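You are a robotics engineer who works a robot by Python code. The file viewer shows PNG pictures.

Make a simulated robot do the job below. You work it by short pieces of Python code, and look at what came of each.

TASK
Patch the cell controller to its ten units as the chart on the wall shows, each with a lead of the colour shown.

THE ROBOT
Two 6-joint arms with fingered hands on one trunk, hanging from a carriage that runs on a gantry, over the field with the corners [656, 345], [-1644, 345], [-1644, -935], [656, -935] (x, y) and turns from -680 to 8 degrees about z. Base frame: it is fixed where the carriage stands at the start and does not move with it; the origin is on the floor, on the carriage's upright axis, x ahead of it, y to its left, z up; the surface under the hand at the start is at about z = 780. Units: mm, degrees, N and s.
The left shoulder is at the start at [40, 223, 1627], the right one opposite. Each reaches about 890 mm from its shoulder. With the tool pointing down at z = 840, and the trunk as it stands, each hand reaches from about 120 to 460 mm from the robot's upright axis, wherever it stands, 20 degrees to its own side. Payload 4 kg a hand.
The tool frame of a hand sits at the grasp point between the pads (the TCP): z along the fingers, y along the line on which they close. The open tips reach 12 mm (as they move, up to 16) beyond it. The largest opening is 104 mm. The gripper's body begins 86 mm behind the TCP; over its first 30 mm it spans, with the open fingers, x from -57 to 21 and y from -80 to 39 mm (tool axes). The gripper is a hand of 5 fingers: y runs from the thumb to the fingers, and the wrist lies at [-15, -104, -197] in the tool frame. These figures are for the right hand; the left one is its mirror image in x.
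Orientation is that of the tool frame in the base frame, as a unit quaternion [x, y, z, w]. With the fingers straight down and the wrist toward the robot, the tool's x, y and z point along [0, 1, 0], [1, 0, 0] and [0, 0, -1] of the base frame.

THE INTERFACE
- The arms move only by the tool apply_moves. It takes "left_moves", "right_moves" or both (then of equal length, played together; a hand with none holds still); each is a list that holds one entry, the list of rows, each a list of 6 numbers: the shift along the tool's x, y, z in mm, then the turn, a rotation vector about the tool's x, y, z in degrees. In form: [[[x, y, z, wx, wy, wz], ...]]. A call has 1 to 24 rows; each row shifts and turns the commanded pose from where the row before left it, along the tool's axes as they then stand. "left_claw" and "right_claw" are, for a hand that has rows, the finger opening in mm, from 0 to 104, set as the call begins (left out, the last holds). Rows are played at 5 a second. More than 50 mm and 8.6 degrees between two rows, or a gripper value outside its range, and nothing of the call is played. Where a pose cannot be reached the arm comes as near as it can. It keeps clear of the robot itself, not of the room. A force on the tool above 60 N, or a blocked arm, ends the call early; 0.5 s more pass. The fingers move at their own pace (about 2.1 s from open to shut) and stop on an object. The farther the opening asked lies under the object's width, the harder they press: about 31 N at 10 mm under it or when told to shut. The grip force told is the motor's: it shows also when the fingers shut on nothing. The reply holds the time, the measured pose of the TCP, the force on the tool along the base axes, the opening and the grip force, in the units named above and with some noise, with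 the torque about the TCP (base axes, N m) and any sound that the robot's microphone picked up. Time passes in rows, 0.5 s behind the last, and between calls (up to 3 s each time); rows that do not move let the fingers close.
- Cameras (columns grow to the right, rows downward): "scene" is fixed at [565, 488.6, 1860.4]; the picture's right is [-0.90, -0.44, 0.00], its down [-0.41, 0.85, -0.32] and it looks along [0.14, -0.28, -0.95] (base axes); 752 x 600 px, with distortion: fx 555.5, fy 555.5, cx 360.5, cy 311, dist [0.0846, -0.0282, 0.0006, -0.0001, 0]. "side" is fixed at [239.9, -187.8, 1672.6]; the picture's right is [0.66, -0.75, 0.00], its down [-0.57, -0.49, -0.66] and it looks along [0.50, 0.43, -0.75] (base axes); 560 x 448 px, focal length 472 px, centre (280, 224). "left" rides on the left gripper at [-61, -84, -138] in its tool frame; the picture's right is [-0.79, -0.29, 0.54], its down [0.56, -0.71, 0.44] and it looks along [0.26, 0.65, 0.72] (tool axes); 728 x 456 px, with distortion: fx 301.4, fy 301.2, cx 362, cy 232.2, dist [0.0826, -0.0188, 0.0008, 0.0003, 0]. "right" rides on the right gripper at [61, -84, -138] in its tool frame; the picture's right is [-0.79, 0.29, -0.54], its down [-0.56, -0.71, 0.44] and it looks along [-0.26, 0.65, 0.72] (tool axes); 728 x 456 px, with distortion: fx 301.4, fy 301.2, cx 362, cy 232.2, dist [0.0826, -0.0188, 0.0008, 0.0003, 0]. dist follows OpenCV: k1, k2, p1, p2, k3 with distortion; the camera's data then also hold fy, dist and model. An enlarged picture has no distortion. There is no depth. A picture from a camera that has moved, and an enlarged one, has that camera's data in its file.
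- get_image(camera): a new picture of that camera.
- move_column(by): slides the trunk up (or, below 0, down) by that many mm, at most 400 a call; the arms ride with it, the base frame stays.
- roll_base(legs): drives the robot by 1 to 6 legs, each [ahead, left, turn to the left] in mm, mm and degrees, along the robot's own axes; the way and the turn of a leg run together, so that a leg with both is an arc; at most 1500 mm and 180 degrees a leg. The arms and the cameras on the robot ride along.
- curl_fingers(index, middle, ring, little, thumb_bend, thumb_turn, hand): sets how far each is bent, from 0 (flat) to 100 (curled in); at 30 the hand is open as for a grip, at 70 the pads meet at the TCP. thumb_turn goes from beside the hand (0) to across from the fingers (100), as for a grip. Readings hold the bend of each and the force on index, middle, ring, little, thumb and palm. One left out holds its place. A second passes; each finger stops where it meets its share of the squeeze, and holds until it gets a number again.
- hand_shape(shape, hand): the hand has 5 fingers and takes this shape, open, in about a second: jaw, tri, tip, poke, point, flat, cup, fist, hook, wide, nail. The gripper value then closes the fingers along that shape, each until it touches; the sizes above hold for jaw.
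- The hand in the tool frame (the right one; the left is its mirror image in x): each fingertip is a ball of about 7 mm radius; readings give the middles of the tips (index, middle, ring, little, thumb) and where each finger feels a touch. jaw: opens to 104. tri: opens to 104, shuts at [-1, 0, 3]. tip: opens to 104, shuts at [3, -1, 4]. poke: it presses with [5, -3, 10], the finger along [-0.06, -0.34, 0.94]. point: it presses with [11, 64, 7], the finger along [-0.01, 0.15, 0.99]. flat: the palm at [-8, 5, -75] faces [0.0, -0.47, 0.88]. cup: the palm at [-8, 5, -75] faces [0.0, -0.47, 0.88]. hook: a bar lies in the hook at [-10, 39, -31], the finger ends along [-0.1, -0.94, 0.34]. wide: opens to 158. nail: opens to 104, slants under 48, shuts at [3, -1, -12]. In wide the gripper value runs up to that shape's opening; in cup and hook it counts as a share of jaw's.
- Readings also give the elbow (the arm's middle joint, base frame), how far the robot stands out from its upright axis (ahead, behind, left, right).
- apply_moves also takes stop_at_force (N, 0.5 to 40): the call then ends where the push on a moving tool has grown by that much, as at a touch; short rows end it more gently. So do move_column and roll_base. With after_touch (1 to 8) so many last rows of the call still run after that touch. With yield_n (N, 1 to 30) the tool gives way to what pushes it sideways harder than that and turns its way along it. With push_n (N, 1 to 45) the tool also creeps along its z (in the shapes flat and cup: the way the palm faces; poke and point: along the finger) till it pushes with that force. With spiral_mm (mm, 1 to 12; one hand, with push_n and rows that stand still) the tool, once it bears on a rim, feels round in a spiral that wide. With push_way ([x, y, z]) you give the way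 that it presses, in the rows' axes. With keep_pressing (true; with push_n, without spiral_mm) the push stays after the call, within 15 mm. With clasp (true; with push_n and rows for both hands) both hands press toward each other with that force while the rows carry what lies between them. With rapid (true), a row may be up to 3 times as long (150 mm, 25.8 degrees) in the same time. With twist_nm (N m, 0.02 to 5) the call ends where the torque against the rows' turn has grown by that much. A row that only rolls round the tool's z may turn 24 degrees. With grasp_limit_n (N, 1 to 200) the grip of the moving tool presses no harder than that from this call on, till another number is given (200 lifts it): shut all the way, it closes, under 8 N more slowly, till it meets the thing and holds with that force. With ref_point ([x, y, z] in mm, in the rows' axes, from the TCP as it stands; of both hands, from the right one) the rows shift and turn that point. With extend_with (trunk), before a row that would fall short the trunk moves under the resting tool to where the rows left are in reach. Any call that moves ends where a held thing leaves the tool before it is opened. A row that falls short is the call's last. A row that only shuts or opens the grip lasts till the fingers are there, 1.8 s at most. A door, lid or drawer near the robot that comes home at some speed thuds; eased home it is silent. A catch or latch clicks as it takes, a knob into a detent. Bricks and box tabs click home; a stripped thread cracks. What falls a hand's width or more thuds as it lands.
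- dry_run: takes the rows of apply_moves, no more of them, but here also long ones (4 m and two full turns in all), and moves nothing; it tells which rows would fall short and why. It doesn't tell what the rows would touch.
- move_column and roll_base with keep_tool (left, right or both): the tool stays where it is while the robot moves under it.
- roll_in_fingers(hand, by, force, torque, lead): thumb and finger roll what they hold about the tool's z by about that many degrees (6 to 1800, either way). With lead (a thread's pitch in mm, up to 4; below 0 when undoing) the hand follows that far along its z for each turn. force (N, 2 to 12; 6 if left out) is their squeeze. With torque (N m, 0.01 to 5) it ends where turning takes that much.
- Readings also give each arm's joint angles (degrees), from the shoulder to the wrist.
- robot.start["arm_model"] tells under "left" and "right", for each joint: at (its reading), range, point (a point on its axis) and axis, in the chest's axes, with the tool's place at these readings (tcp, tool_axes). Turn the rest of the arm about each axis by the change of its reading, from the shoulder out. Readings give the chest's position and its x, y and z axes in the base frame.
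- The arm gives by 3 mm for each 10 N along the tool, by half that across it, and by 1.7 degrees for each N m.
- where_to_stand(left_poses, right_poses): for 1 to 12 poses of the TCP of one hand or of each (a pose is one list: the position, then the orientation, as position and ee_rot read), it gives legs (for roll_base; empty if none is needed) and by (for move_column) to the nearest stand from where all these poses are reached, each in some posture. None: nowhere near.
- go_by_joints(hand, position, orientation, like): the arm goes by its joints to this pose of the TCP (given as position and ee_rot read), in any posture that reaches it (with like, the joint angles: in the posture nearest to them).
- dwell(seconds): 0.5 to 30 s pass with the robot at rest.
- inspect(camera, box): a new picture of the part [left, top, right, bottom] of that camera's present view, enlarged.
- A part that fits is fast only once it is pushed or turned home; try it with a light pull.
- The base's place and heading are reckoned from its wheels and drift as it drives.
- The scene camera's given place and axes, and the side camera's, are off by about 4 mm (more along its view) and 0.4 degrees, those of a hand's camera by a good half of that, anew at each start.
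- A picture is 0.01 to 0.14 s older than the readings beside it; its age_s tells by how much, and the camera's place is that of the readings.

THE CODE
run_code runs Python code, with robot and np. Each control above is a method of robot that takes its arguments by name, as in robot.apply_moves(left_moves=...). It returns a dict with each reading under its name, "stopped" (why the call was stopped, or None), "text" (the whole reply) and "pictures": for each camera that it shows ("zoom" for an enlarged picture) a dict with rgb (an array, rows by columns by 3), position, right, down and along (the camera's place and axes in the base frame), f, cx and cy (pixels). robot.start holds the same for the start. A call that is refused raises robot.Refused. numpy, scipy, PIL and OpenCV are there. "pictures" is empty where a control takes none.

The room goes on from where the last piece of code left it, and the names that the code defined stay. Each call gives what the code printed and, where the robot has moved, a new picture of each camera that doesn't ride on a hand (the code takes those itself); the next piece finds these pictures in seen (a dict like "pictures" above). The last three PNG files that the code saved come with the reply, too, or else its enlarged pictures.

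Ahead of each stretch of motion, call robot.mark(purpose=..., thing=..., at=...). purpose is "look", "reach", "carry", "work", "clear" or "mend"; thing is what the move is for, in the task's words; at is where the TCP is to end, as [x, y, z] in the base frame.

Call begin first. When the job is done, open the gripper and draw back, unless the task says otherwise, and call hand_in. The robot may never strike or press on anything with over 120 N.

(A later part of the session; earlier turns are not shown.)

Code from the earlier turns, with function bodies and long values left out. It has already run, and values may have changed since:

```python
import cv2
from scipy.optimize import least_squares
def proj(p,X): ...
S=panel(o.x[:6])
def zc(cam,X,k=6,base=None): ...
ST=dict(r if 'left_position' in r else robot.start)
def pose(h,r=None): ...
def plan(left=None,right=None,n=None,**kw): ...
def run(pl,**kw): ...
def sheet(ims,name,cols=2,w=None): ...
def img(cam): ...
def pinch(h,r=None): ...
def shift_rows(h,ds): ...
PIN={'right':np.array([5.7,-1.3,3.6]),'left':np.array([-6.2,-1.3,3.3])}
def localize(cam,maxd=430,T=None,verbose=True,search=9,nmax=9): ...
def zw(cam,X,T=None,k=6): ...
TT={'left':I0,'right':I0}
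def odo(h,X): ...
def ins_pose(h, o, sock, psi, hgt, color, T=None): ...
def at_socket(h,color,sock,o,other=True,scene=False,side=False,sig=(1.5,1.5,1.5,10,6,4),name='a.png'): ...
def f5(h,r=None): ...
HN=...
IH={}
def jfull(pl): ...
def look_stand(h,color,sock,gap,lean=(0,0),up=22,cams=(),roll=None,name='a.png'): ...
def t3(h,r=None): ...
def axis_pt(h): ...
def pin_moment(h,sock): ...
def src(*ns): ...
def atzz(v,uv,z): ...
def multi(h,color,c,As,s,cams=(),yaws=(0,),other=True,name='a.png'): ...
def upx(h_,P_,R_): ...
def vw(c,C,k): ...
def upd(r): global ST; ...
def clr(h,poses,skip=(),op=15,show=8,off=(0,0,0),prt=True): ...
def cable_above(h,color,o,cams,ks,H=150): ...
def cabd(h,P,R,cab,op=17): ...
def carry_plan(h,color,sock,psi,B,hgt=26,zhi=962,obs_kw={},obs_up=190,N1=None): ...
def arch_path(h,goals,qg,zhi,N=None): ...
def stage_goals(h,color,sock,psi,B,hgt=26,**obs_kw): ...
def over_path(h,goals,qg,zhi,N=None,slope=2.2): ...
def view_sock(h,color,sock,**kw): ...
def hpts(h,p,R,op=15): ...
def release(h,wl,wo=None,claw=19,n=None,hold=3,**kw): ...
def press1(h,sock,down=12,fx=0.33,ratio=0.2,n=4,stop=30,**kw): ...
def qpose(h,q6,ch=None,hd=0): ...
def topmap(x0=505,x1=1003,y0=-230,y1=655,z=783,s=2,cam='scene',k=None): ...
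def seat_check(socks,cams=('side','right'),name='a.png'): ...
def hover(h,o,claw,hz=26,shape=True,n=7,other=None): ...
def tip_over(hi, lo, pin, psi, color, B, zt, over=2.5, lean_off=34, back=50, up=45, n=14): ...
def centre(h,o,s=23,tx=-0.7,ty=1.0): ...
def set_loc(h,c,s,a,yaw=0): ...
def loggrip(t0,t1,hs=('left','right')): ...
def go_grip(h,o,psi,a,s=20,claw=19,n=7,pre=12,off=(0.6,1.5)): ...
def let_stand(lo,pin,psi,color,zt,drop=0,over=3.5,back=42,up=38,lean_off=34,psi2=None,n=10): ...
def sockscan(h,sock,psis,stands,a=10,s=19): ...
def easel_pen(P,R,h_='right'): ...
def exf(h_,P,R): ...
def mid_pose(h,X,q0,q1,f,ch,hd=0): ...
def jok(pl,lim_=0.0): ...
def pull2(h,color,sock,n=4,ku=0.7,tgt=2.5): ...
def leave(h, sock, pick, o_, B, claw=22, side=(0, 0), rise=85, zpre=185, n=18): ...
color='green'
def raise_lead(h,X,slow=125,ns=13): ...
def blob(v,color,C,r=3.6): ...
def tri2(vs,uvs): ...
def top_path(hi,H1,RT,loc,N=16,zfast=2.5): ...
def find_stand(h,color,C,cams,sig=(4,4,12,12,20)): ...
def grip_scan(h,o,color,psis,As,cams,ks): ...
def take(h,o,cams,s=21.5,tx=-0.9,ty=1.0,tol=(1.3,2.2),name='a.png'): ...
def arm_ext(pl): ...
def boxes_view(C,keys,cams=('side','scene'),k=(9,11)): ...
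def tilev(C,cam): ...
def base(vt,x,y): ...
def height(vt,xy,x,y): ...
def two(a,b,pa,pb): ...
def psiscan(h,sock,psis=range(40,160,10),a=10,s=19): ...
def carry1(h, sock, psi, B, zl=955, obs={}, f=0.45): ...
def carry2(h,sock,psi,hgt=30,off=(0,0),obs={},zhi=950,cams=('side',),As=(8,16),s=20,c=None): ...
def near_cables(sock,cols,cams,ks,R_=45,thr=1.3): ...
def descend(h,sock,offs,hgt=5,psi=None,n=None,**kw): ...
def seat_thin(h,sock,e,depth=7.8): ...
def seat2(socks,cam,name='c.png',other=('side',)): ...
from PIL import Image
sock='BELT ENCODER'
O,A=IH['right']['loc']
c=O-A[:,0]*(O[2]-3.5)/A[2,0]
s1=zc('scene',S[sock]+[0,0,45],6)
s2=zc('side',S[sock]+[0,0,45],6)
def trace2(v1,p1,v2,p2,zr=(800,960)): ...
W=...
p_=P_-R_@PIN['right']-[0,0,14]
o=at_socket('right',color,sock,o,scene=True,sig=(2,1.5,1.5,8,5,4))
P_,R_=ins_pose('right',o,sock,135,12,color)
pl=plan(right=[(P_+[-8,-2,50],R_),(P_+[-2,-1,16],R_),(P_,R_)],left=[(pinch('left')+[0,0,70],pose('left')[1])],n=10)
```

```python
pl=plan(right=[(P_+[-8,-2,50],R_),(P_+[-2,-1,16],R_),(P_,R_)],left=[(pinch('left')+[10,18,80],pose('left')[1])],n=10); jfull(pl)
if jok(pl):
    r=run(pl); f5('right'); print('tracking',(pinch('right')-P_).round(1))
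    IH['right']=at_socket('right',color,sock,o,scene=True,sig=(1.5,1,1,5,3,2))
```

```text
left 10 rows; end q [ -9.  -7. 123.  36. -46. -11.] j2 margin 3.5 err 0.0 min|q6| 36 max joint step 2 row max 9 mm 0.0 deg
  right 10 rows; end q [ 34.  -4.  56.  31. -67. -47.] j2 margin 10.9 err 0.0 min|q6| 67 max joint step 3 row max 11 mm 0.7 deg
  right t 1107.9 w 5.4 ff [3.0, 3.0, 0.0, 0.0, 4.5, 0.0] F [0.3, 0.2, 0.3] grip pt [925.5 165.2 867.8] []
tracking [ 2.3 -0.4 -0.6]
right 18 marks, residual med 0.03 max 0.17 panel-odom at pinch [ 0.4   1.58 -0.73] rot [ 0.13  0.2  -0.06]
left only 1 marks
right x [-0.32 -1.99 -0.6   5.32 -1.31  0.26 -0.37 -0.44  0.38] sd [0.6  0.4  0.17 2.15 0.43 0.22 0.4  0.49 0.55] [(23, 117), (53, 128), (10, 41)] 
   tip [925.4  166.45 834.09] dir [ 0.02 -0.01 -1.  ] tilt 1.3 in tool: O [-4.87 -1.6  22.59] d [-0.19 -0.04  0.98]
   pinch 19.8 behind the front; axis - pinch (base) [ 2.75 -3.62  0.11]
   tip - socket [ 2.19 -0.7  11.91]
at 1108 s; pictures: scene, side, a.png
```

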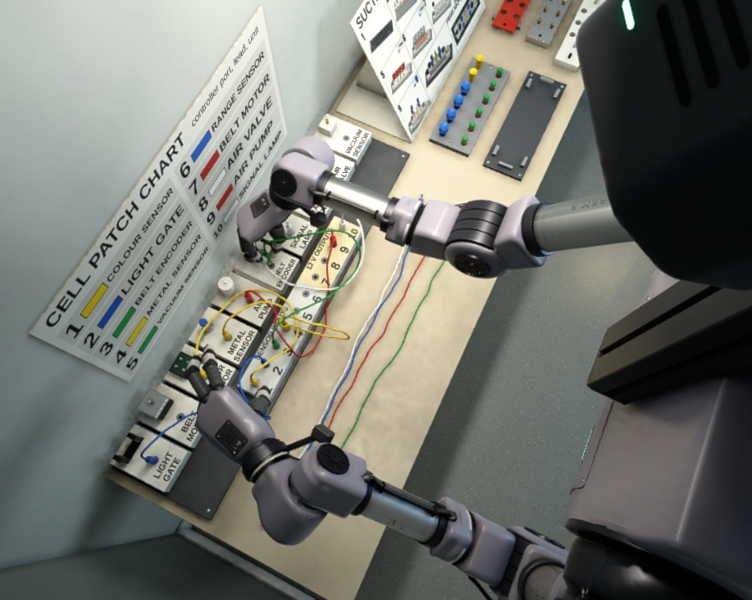

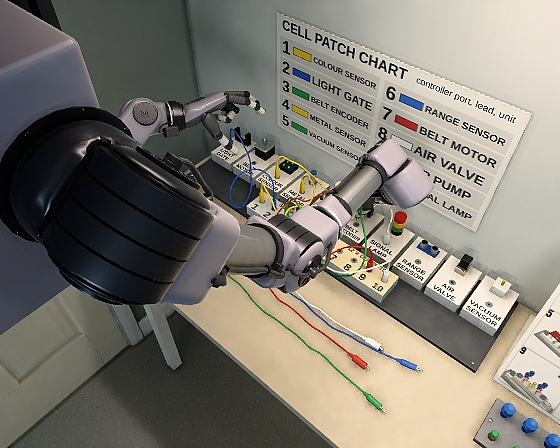

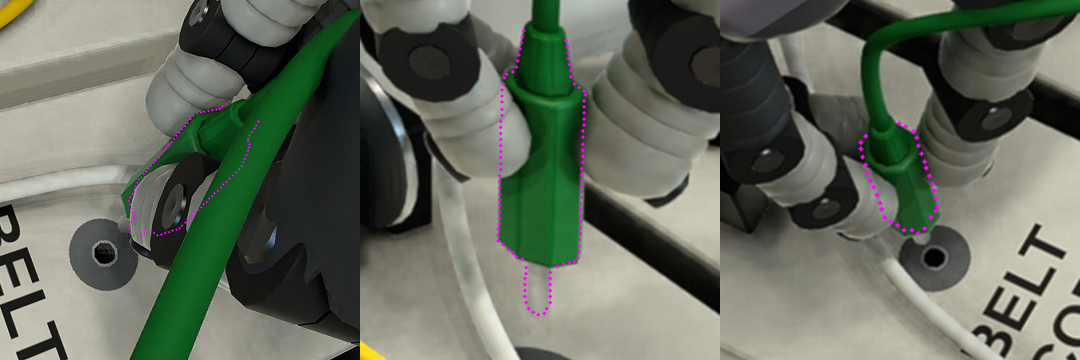

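```python
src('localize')
c=img('left'); Image.fromarray(c['rgb']).save('b.png')
v=zw('left',S[sock]+[0,0,15],TT['left'],6); im=v['rgb'].copy(); u=proj(v,S[sock]); cv2.circle(im,(int(u[0]),int(u[1])),4,(255,0,255),1); Image.fromarray(im).save('c.png')
IH['right']=at_socket('right',color,sock,o,other=False,scene=True,sig=(1.0,0.7,0.7,3,2,2))
```

```text
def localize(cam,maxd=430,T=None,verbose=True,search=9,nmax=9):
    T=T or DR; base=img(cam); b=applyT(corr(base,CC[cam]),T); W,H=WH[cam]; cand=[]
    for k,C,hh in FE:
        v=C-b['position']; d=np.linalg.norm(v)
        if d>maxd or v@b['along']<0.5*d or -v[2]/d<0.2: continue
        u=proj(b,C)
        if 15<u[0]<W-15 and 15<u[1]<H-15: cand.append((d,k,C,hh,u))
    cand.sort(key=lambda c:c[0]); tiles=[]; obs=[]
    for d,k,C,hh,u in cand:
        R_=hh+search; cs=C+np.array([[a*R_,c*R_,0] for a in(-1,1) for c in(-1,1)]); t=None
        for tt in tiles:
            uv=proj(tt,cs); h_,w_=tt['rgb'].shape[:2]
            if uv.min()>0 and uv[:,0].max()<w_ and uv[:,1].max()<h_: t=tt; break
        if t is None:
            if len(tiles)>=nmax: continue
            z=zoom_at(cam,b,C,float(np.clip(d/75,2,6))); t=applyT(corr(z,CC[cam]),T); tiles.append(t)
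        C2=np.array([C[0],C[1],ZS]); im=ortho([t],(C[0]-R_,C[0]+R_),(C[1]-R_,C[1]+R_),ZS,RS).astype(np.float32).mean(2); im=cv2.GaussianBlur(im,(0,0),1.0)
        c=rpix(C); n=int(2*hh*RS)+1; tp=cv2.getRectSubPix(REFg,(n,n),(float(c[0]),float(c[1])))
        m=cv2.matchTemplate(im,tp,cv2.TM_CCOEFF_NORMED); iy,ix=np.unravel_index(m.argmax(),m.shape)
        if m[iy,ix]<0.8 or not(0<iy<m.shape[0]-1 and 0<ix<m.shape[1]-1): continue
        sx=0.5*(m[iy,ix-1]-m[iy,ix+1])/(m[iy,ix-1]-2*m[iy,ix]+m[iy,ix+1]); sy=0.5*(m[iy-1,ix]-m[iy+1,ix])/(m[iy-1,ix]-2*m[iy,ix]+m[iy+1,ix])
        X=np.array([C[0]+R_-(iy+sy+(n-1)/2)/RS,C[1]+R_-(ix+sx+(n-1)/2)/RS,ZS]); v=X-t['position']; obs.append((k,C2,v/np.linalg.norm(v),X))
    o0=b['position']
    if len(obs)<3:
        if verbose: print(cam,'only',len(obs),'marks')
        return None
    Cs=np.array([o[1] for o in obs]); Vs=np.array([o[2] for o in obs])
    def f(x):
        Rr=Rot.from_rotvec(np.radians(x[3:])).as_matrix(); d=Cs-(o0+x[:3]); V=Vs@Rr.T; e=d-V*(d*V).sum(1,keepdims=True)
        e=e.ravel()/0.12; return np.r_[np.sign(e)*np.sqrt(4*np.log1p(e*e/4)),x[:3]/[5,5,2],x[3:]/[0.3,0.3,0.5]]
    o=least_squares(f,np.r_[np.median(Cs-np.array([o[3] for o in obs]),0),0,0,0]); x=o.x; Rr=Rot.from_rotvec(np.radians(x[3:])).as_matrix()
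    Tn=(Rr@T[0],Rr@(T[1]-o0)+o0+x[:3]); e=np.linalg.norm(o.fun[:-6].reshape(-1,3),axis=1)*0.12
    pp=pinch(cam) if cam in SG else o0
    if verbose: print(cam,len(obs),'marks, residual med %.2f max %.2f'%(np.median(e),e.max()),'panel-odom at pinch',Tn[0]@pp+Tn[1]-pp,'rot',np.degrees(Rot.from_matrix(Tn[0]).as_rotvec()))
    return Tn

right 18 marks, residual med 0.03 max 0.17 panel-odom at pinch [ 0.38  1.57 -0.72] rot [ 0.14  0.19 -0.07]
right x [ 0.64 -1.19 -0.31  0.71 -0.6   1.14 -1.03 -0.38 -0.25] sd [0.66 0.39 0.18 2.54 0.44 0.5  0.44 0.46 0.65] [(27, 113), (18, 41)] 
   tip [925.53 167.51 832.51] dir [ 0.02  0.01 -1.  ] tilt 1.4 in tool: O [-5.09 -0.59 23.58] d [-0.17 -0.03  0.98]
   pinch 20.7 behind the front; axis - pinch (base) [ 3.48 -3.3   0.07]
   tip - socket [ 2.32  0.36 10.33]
at 1108 s; pictures: b.png, c.png, a.png
```

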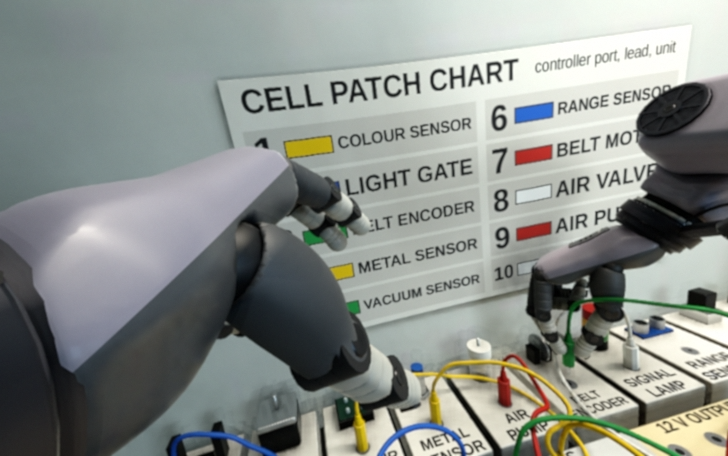

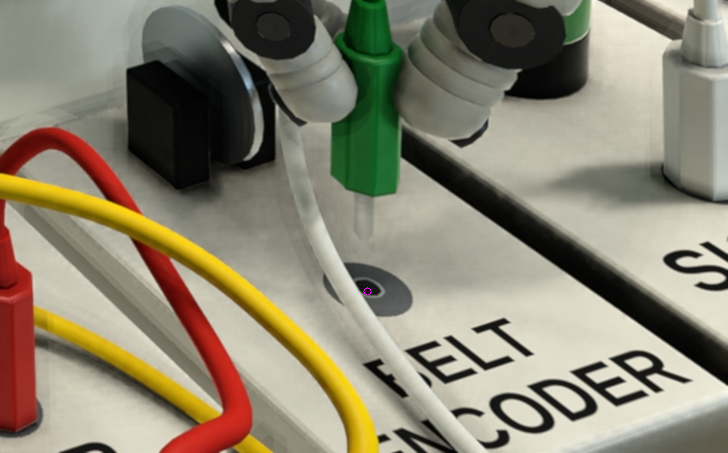

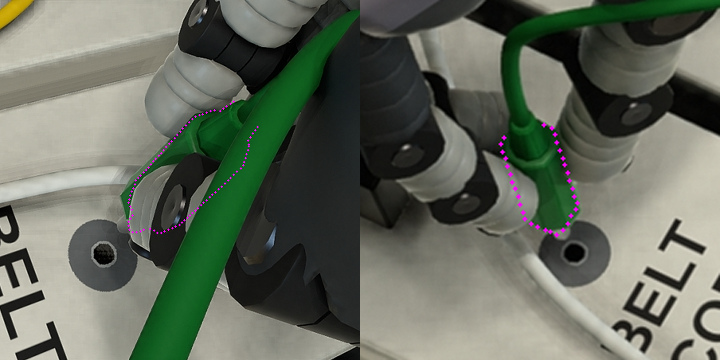

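```python
localize.__defaults__=(540,)+localize.__defaults__[1:]
IH['right']=at_socket('right',color,sock,o,scene=True,sig=(1.0,0.8,0.8,3,2,2))
vs=[zw('right',S[sock]+[0,0,6],TT['right'],6),zw('left',S[sock]+[0,0,6],TT['left'],6),zc('scene',S[sock]+[0,0,6],6)]; ims=[]
for v in vs:
    u=proj(v,S[sock]+[0,0,6]); k=300/ (np.linalg.norm(proj(v,S[sock]+v['right']*30)-proj(v,S[sock])))
    M=np.array([[k,0,180-k*u[0]],[0,k,180-k*u[1]]]); im=cv2.warpAffine(v['rgb'],M,(360,360),flags=cv2.INTER_CUBIC)
    for X,cc in ((S[sock],(255,0,255)),(IH['right']['tip']+[0,0,1.5],(255,0,0)),(np.r_[S[sock][:2],IH['right']['tip'][2]+1.5],(0,0,255))):
        q=M@np.r_[proj(v,X),1]; cv2.circle(im,(int(q[0]),int(q[1])),3,cc,1)
    ims.append(im)
sheet(ims,'b.png',3)
```

```text
right 18 marks, residual med 0.03 max 0.17 panel-odom at pinch [ 0.38  1.57 -0.72] rot [ 0.14  0.19 -0.07]
left 8 marks, residual med 0.02 max 0.03 panel-odom at pinch [-0.18 -1.16  0.64] rot [-0.07  0.08 -0.04]
right x [ 0.21 -1.69 -0.47  2.88 -1.28  0.4  -0.58 -0.63  0.22] sd [0.52 0.36 0.15 1.53 0.37 0.2  0.4  0.46 0.52] [(24, 116), (49, 128), (10, 40)] 
   tip [925.52 166.45 833.41] dir [ 0.02 -0.01 -1.  ] tilt 1.4 in tool: O [-5.07 -1.28 23.11] d [-0.19 -0.04  0.98]
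   pinch 20.3 behind the front; axis - pinch (base) [ 3.03 -3.49  0.11]
   tip - socket [ 2.3  -0.7  11.23]
at 1108 s; pictures: a.png, b.png
```

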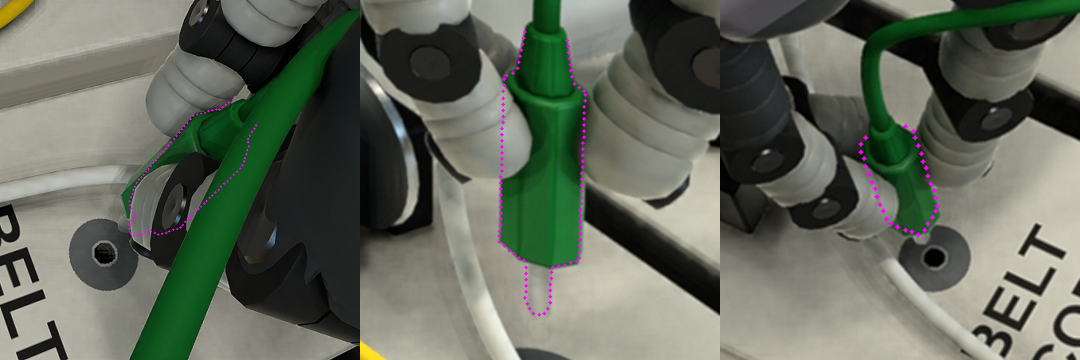

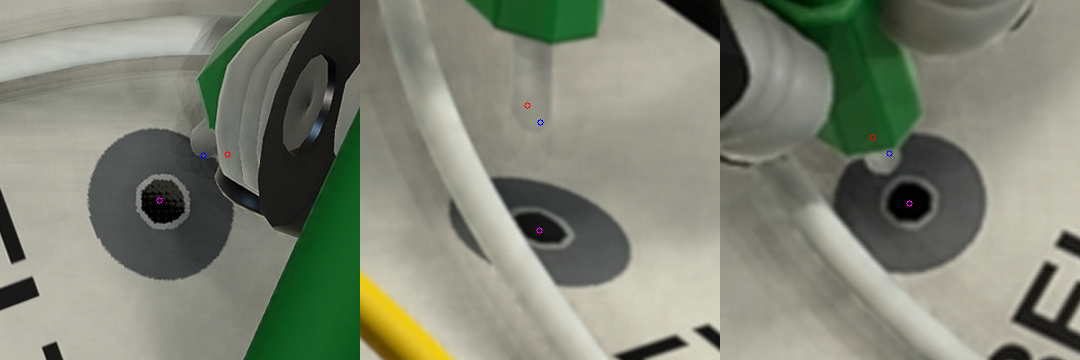

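```python
def tipviews(h,sock,cams,z=6,name='b.png',X=None):
    global TV; TV=[]; ims=[]
    for c in cams:
        v=vw(c,S[sock]+[0,0,z],6); u=proj(v,S[sock]+[0,0,z]); k=300/(np.linalg.norm(proj(v,S[sock]+v['right']*30)-proj(v,S[sock])))
        M=np.array([[k,0,180-k*u[0]],[0,k,180-k*u[1]]]); im=cv2.warpAffine(v['rgb'],M,(360,360),flags=cv2.INTER_CUBIC); TV.append((v,M))
        for X_,cc in ((S[sock],(255,0,255)),)+(((X,(255,0,0)),) if X is not None else ()):
            q=M@np.r_[proj(v,X_),1]; cv2.circle(im,(int(round(q[0])),int(round(q[1]))),3,cc,1)
        ims.append(im)
    sheet(ims,name,4)
def tip3(sock,tips,socks=None):
    def f(X):
        res=[]
        for i,((v,M),t) in enumerate(zip(TV,tips)):
            if t is None: continue
            q=M@np.r_[proj(v,X),1]+[360*i,0]; s0=M@np.r_[proj(v,S[sock]),1]+[360*i,0]
            res.append(q-(np.array(t)-((np.array(socks[i])-s0) if socks and socks[i] else 0)))
        return np.concatenate(res)
    o_=least_squares(f,S[sock]+[0,0,8]); print('ball centre - socket',(o_.x-S[sock]).round(2),'res px',o_.fun.round(0)); return o_.x-S[sock]-[0,0,2]
tipviews('right',sock,['right','left','scene'])
e=tip3(sock,[(209,143),(532,115),(884,156)],[(163,202),(541,229),(909,202)])
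```

```text
ball centre - socket [ 0.15  1.   13.61] res px [-1.  0.  1. -0. -2. -0.]
at 1108 s; pictures: b.png
```

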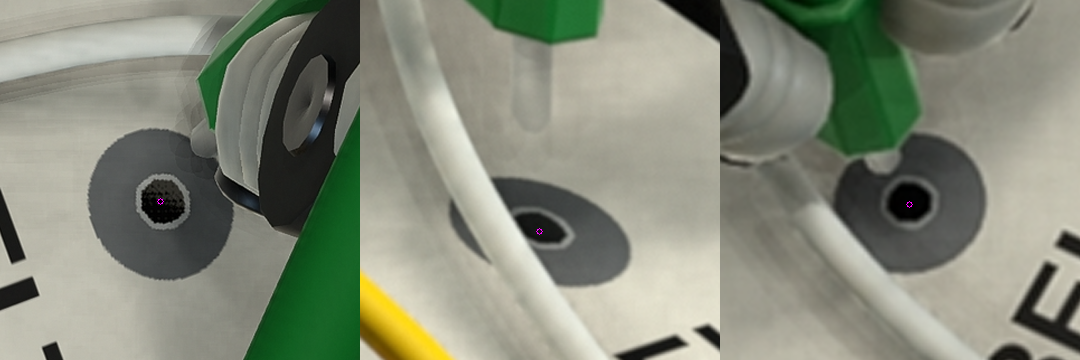

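```python
p,R=pose('right'); tipl=R.T@(odo('right',S[sock]+e)-p); ap=axis_pt('right'); print('tip in tool',tipl.round(1),'axis pt',ap.round(1)); d=tipl-ap; d/=np.linalg.norm(d); print('dir base',(R@d).round(3))
A=IH['right']['loc'][1]; y=A[:,1]-d*(A[:,1]@d); y/=np.linalg.norm(y); IH['right']['loc']=(tipl-d*14,np.stack([d,y,np.cross(d,y)],1))
robot.mark(purpose='work',thing='green plug into BELT ENCODER',at=[float(v) for v in pinch('right')-[0,1,19]])
z0=pinch('right'); rows=[[-e[0],-e[1],-5],[0,0,-4.4]]+[[0,0,-2.4]]*4
r=upd(robot.apply_moves(right_moves=shift_rows('right',rows),stop_at_force=3)); f5('right'); print('moved',(pinch('right')-z0).round(1))
tipviews('right',sock,['right','left','scene'],z=8)
```

```text
tip in tool [-4.9 -3.  36.6] axis pt [-2.4  1.1  3.7]
dir base [-0.11  0.01 -0.99]
  right t 1109.8 w 5.4 ff [3.2, 3.9, 0.1, 0.2, 5.3, 0.0] F [1.0, -1.3, -0.5] grip pt [924.3 164.1 851.7] ["stopped in row 6 (right hand): the force on the tool changed by as much as was asked; the commanded pose now lies on the row's line, as far along as the tool got"]
moved [ -1.2  -1.1 -16.1]
at 1110 s; pictures: scene, side, b.png
```

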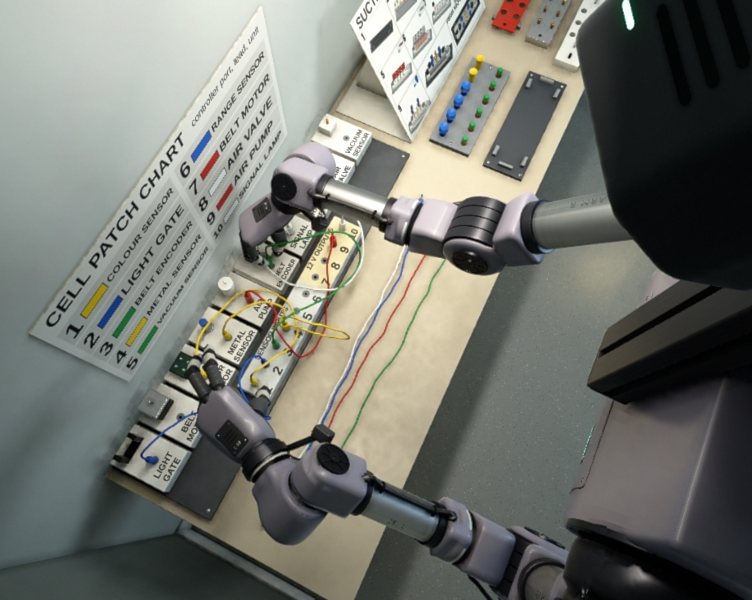

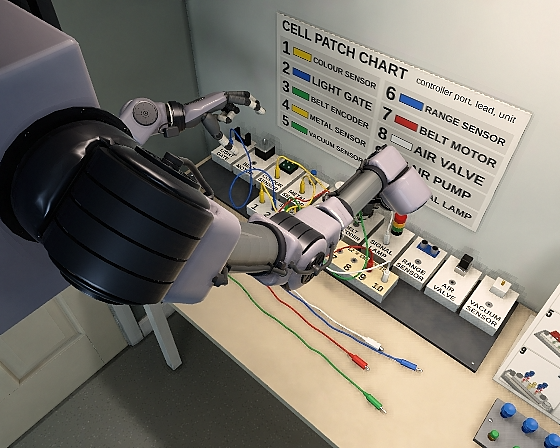

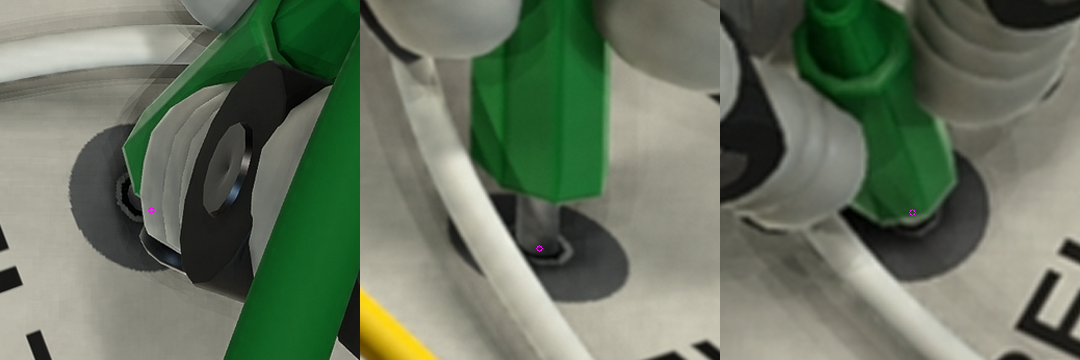

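```python
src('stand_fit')
o=look_stand('right','green',sock,9.5,lean=(2,0),up=20,cams=('scene',)); t3('right'); print(pin_moment('right',sock))
```

```text
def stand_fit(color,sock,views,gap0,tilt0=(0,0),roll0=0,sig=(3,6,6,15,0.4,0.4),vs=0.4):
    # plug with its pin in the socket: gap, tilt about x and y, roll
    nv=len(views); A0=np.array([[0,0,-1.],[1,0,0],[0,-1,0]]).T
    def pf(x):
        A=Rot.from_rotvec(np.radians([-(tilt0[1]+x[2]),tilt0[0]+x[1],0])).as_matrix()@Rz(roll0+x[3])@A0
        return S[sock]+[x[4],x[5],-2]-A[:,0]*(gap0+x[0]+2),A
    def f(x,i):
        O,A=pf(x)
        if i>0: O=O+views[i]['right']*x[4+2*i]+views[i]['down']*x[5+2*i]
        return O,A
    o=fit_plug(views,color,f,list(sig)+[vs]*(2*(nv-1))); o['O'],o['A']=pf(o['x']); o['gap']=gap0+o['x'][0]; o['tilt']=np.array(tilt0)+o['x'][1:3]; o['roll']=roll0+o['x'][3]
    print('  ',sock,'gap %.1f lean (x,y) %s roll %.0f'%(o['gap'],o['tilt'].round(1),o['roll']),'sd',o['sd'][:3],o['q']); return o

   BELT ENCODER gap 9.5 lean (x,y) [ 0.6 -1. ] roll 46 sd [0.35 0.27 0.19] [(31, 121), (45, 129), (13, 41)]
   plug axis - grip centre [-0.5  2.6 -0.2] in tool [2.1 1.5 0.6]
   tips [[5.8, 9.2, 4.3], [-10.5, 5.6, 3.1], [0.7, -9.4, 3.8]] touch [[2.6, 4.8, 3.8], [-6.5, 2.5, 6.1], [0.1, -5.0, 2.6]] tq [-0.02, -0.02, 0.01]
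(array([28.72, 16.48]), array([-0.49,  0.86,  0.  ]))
at 1110 s; pictures: a.png
```

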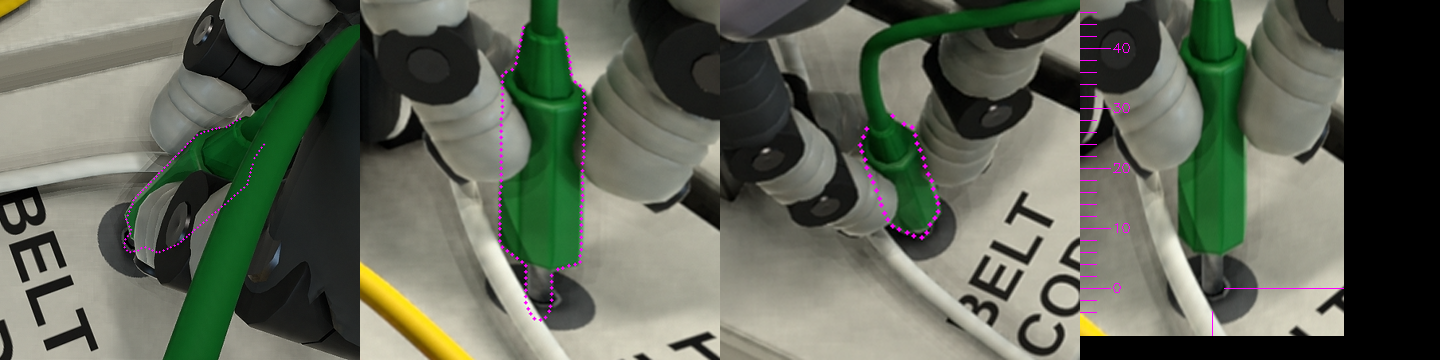

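```python
robot.mark(purpose='work',thing='press green plug home in BELT ENCODER',at=[float(v) for v in pose('right')[0]-[0,0,10]])
r=upd(robot.apply_moves(right_moves=shift_rows('right',[[-0.1,0.2,-1.1]]*3))); f5('right')
r=upd(robot.apply_moves(right_moves=[[[0]*6]*2],right_claw=0,grasp_limit_n=12)); f5('right'); t3('right'); print(pin_moment('right',sock))
o=look_stand('right','green',sock,6.5,lean=(0,0),up=20,cams=('scene',))
```

```text
right t 1110.9 w 7.3 ff [1.0, 1.0, 0.0, 0.0, 1.7, 0.0] F [-0.1, -0.9, 0.8] grip pt [922.3 164.4 848.3] []
  right t 1112.0 w 3.7 ff [3.4, 5.0, 0.1, 0.1, 7.5, 0.0] F [0.4, -0.1, -1.0] grip pt [922.  164.6 847.2] []
   tips [[7.0, 12.0, 4.1], [-9.5, 7.7, 4.6], [0.3, -7.8, 2.5]] touch [[3.0, 7.7, 2.3], [-5.5, 4.9, 6.7], [-0.6, -2.2, 2.5]] tq [0.0, 0.0, 0.03]
(array([ 5.26, 10.39]), array([-0.35,  0.18,  0.  ]))
   BELT ENCODER gap 7.7 lean (x,y) [1.  2.7] roll 49 sd [0.31 0.24 0.2 ] [(31, 125), (38, 127), (17, 39)]
   plug axis - grip centre [2.8 4.  3.3] in tool [ 1.3  5.  -2.8]
at 1112 s; pictures: scene, side, a.png
```

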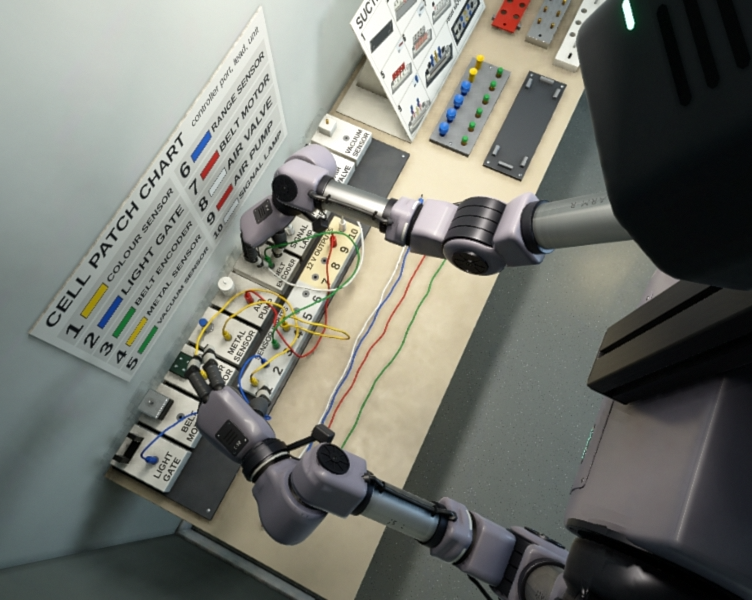

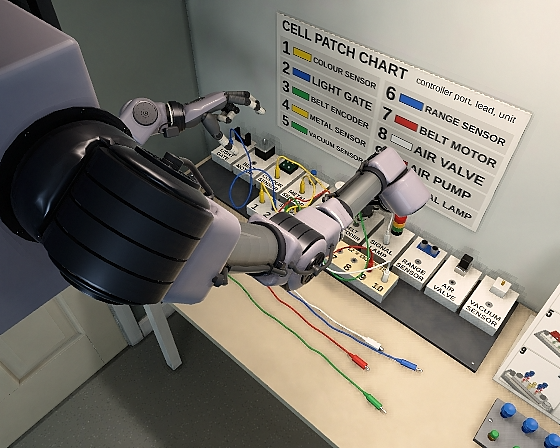

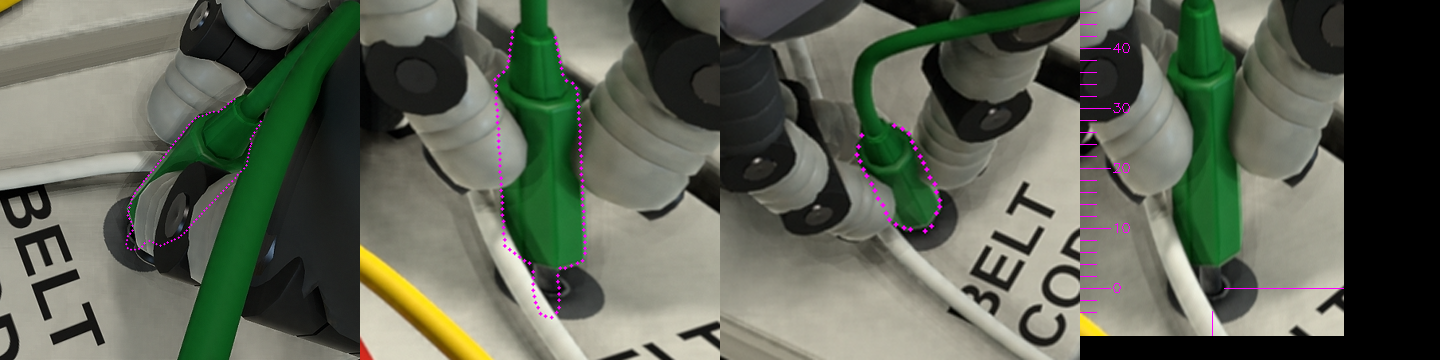

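```python
ok=press1('right',sock,12,fx=.33,ratio=.2,grasp_limit_n=200); print(ok)
o=look_stand('right','green',sock,1.0,lean=(0,0),up=20,cams=('scene',))
```

```text
right t 1113.1 w 3.2 ff [17.5, 20.0, 0.0, 0.0, 32.9, 0.0] F [0.5, -0.3, 14.8] grip pt [923.8 163.2 844.9] []
   tips [[7.6, 11.9, 3.5], [-10.7, 8.1, 4.9], [-0.6, -5.6, 1.5]] touch [[3.8, 9.2, 3.4], [-6.4, 6.4, 9.1], [0.0, -1.4, 2.2]] tq [0.03, -0.15, -0.04]
   side [2.9 0.1 0. ]
False
   BELT ENCODER gap 5.6 lean (x,y) [5.  3.1] roll 30 sd [0.38 0.32 0.22] [(37, 138), (21, 130), (15, 46)]
   plug axis - grip centre [2.1 3.3 2.4] in tool [ 1.2  4.  -2. ]
at 1113 s; pictures: scene, side, a.png
```

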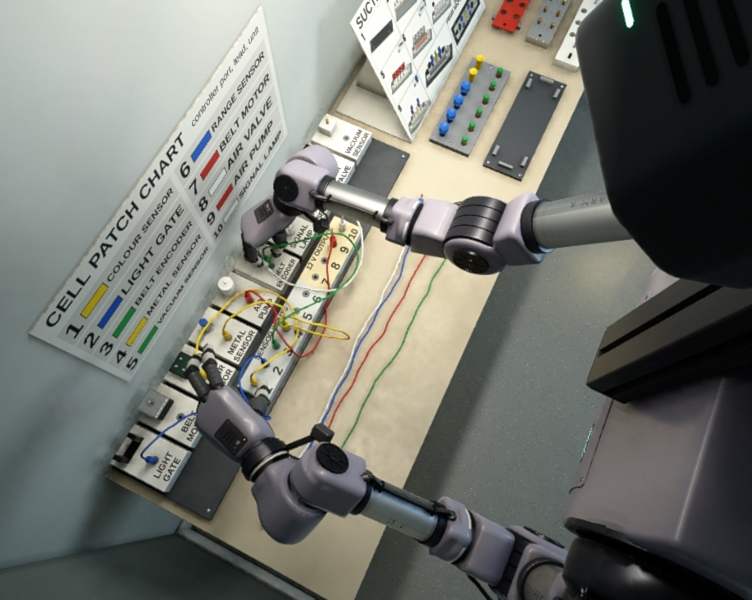

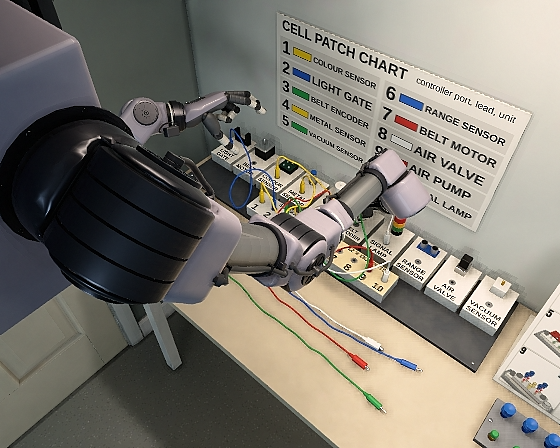

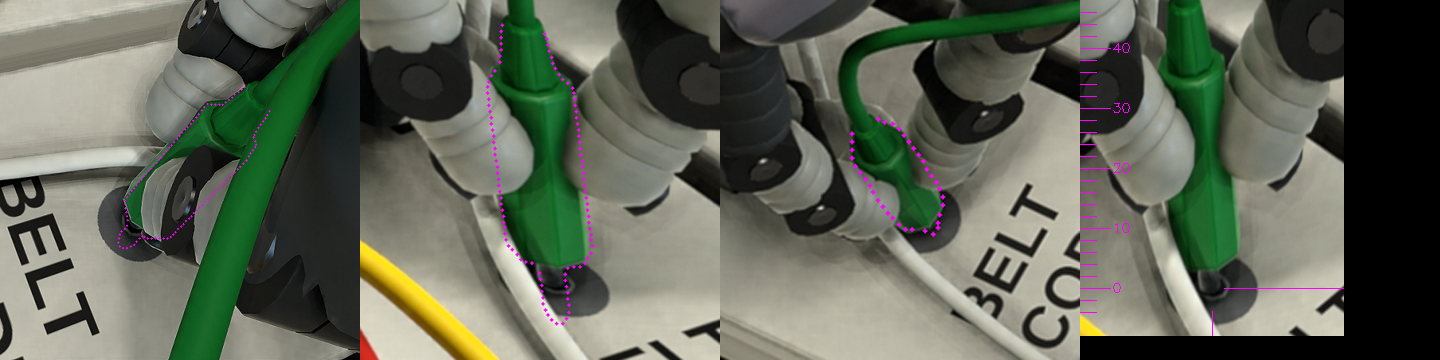

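```python
r=upd(robot.apply_moves(right_moves=shift_rows('right',[[-1.2,-0.55,-0.9]]*3),stop_at_force=15)); f5('right'); t3('right'); print(pin_moment('right',sock))
o=look_stand('right','green',sock,3.0,lean=(2,1),up=20,cams=('scene',))
```

```text
right t 1113.9 w 2.8 ff [18.3, 23.0, 0.0, 0.0, 31.3, 0.0] F [4.1, 0.0, 15.2] grip pt [922.5 162.1 842.5] []
   tips [[7.6, 11.9, 3.5], [-10.1, 9.3, 4.9], [-0.6, -5.6, 1.5]] touch [[3.9, 8.9, 2.5], [-6.3, 6.2, 11.1], [0.0, -0.1, 2.5]] tq [0.12, -0.24, 0.0]
(array([ 75.39, -63.1 ]), array([2.49, 2.97, 0.  ]))
   BELT ENCODER gap 4.2 lean (x,y) [3.  2.2] roll 39 sd [0.34 0.29 0.21] [(28, 133), (33, 131), (12, 41)]
   plug axis - grip centre [2.6 4.4 3.9] in tool [ 1.7  5.2 -3.3]
at 1114 s; pictures: scene, side, a.png
```

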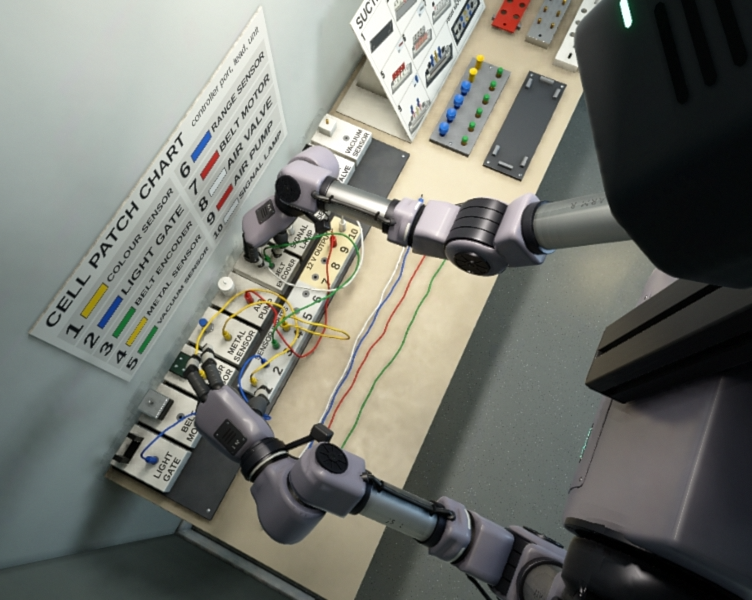

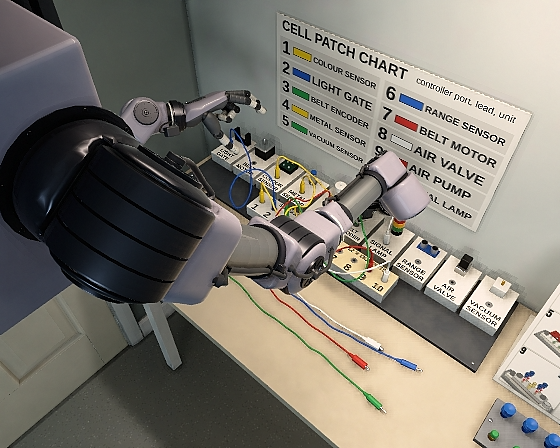

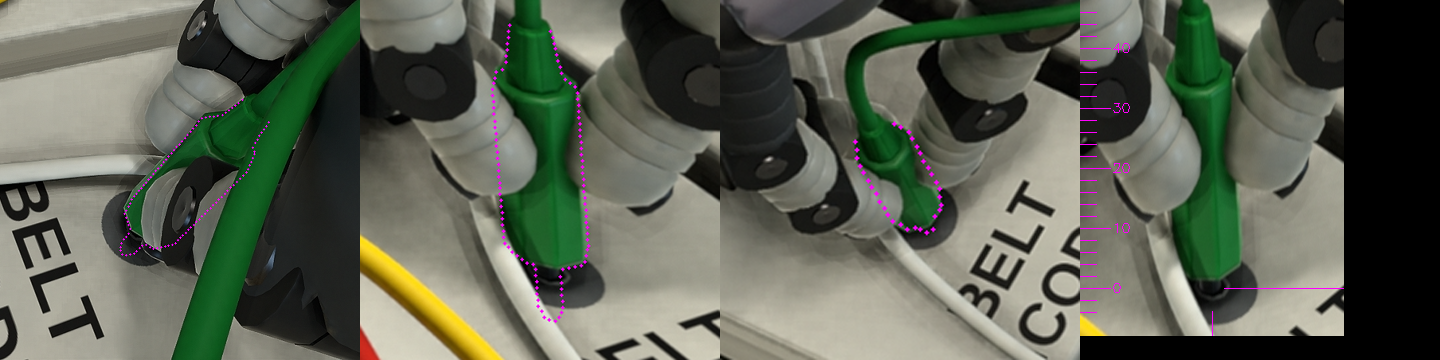

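```python
r=upd(robot.apply_moves(right_moves=shift_rows('right',[[-0.9,-0.75,-1.3]]*4),stop_at_force=15)); f5('right'); t3('right'); print(pin_moment('right',sock))
o=look_stand('right','green',sock,1.0,lean=(1,0),up=20,cams=('scene',))
```

```text
right t 1115.0 w 4.1 ff [19.5, 25.8, 0.0, 0.0, 27.2, 0.0] F [8.7, 4.4, 12.1] grip pt [921.3 161.  837.9] ['heard: snap']
   tips [[7.3, 13.2, 4.2], [-10.3, 9.1, 5.1], [0.0, -4.1, 1.0]] touch [[4.3, 9.5, 3.0], [-5.8, 7.8, 10.5], [0.4, 0.6, 2.2]] tq [0.15, -0.36, -0.02]
(array([  4.02, -96.52]), array([4.75, 0.2 , 0.  ]))
   BELT ENCODER gap 0.2 lean (x,y) [ 1.4 -1.6] roll 46 sd [0.34 0.27 0.18] [(38, 130), (34, 130), (16, 43)]
   plug axis - grip centre [3.2 5.  4.4] in tool [ 1.8  6.1 -3.7]
at 1115 s; pictures: scene, side, a.png
```

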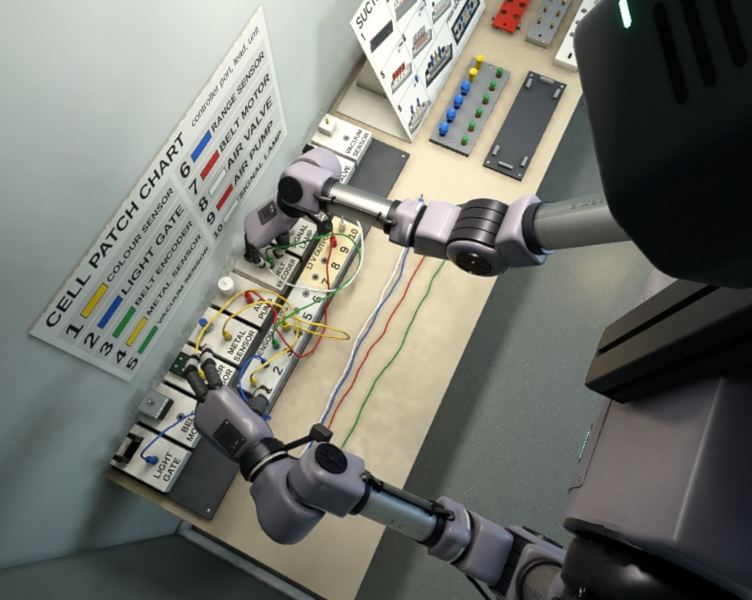

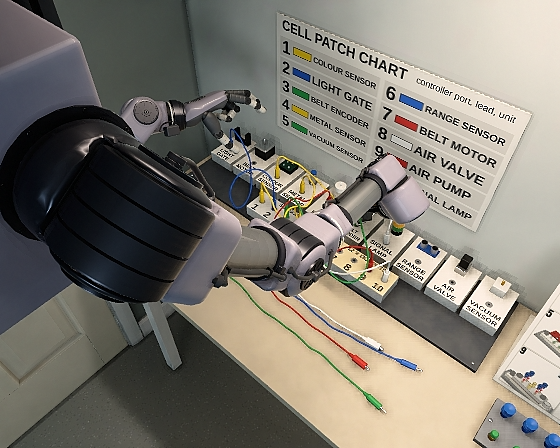

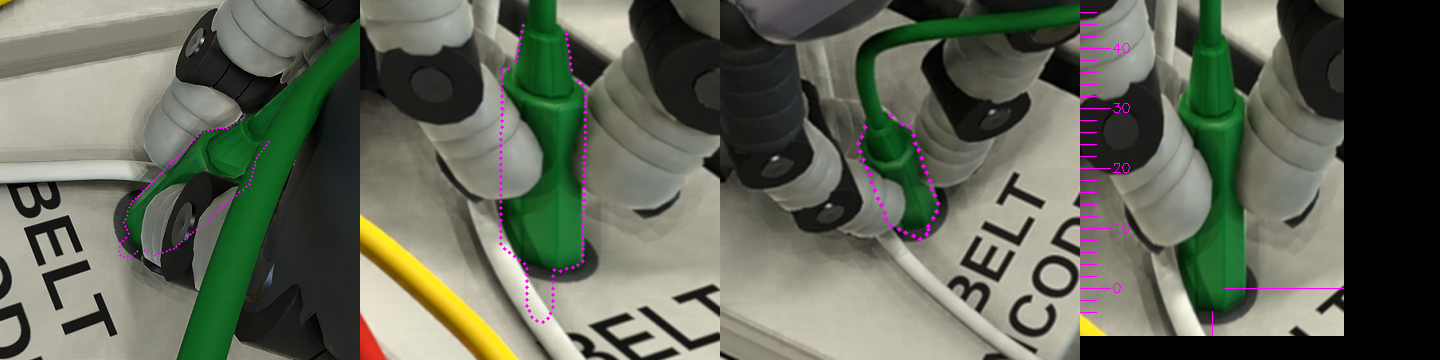

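```python
f=pull2('right',color,sock,tgt=1.5); t3('right')
o=look_stand('right','green',sock,0.3,lean=(0,0),up=20,cams=('scene',))
```

```text
right t 1116.0 w 3.6 ff [19.2, 24.8, 0.1, 0.0, 27.6, 0.1] F [6.1, 0.6, -1.8] grip pt [921.7 161.5 838.2] []
   tips [[7.3, 13.2, 4.2], [-10.3, 9.1, 5.1], [-0.4, -4.1, 2.1]] touch [[4.5, 9.4, 3.0], [-6.6, 7.9, 10.4], [0.4, 0.1, 2.5]] tq [0.01, -0.21, -0.02]
   BELT ENCODER gap 0.3 lean (x,y) [ 1.8 -0.9] roll 43 sd [0.33 0.25 0.18] [(42, 128), (37, 130), (16, 44)]
   plug axis - grip centre [2.  4.6 4.9] in tool [ 2.5  4.9 -4.2]
at 1116 s; pictures: scene, side, a.png
```

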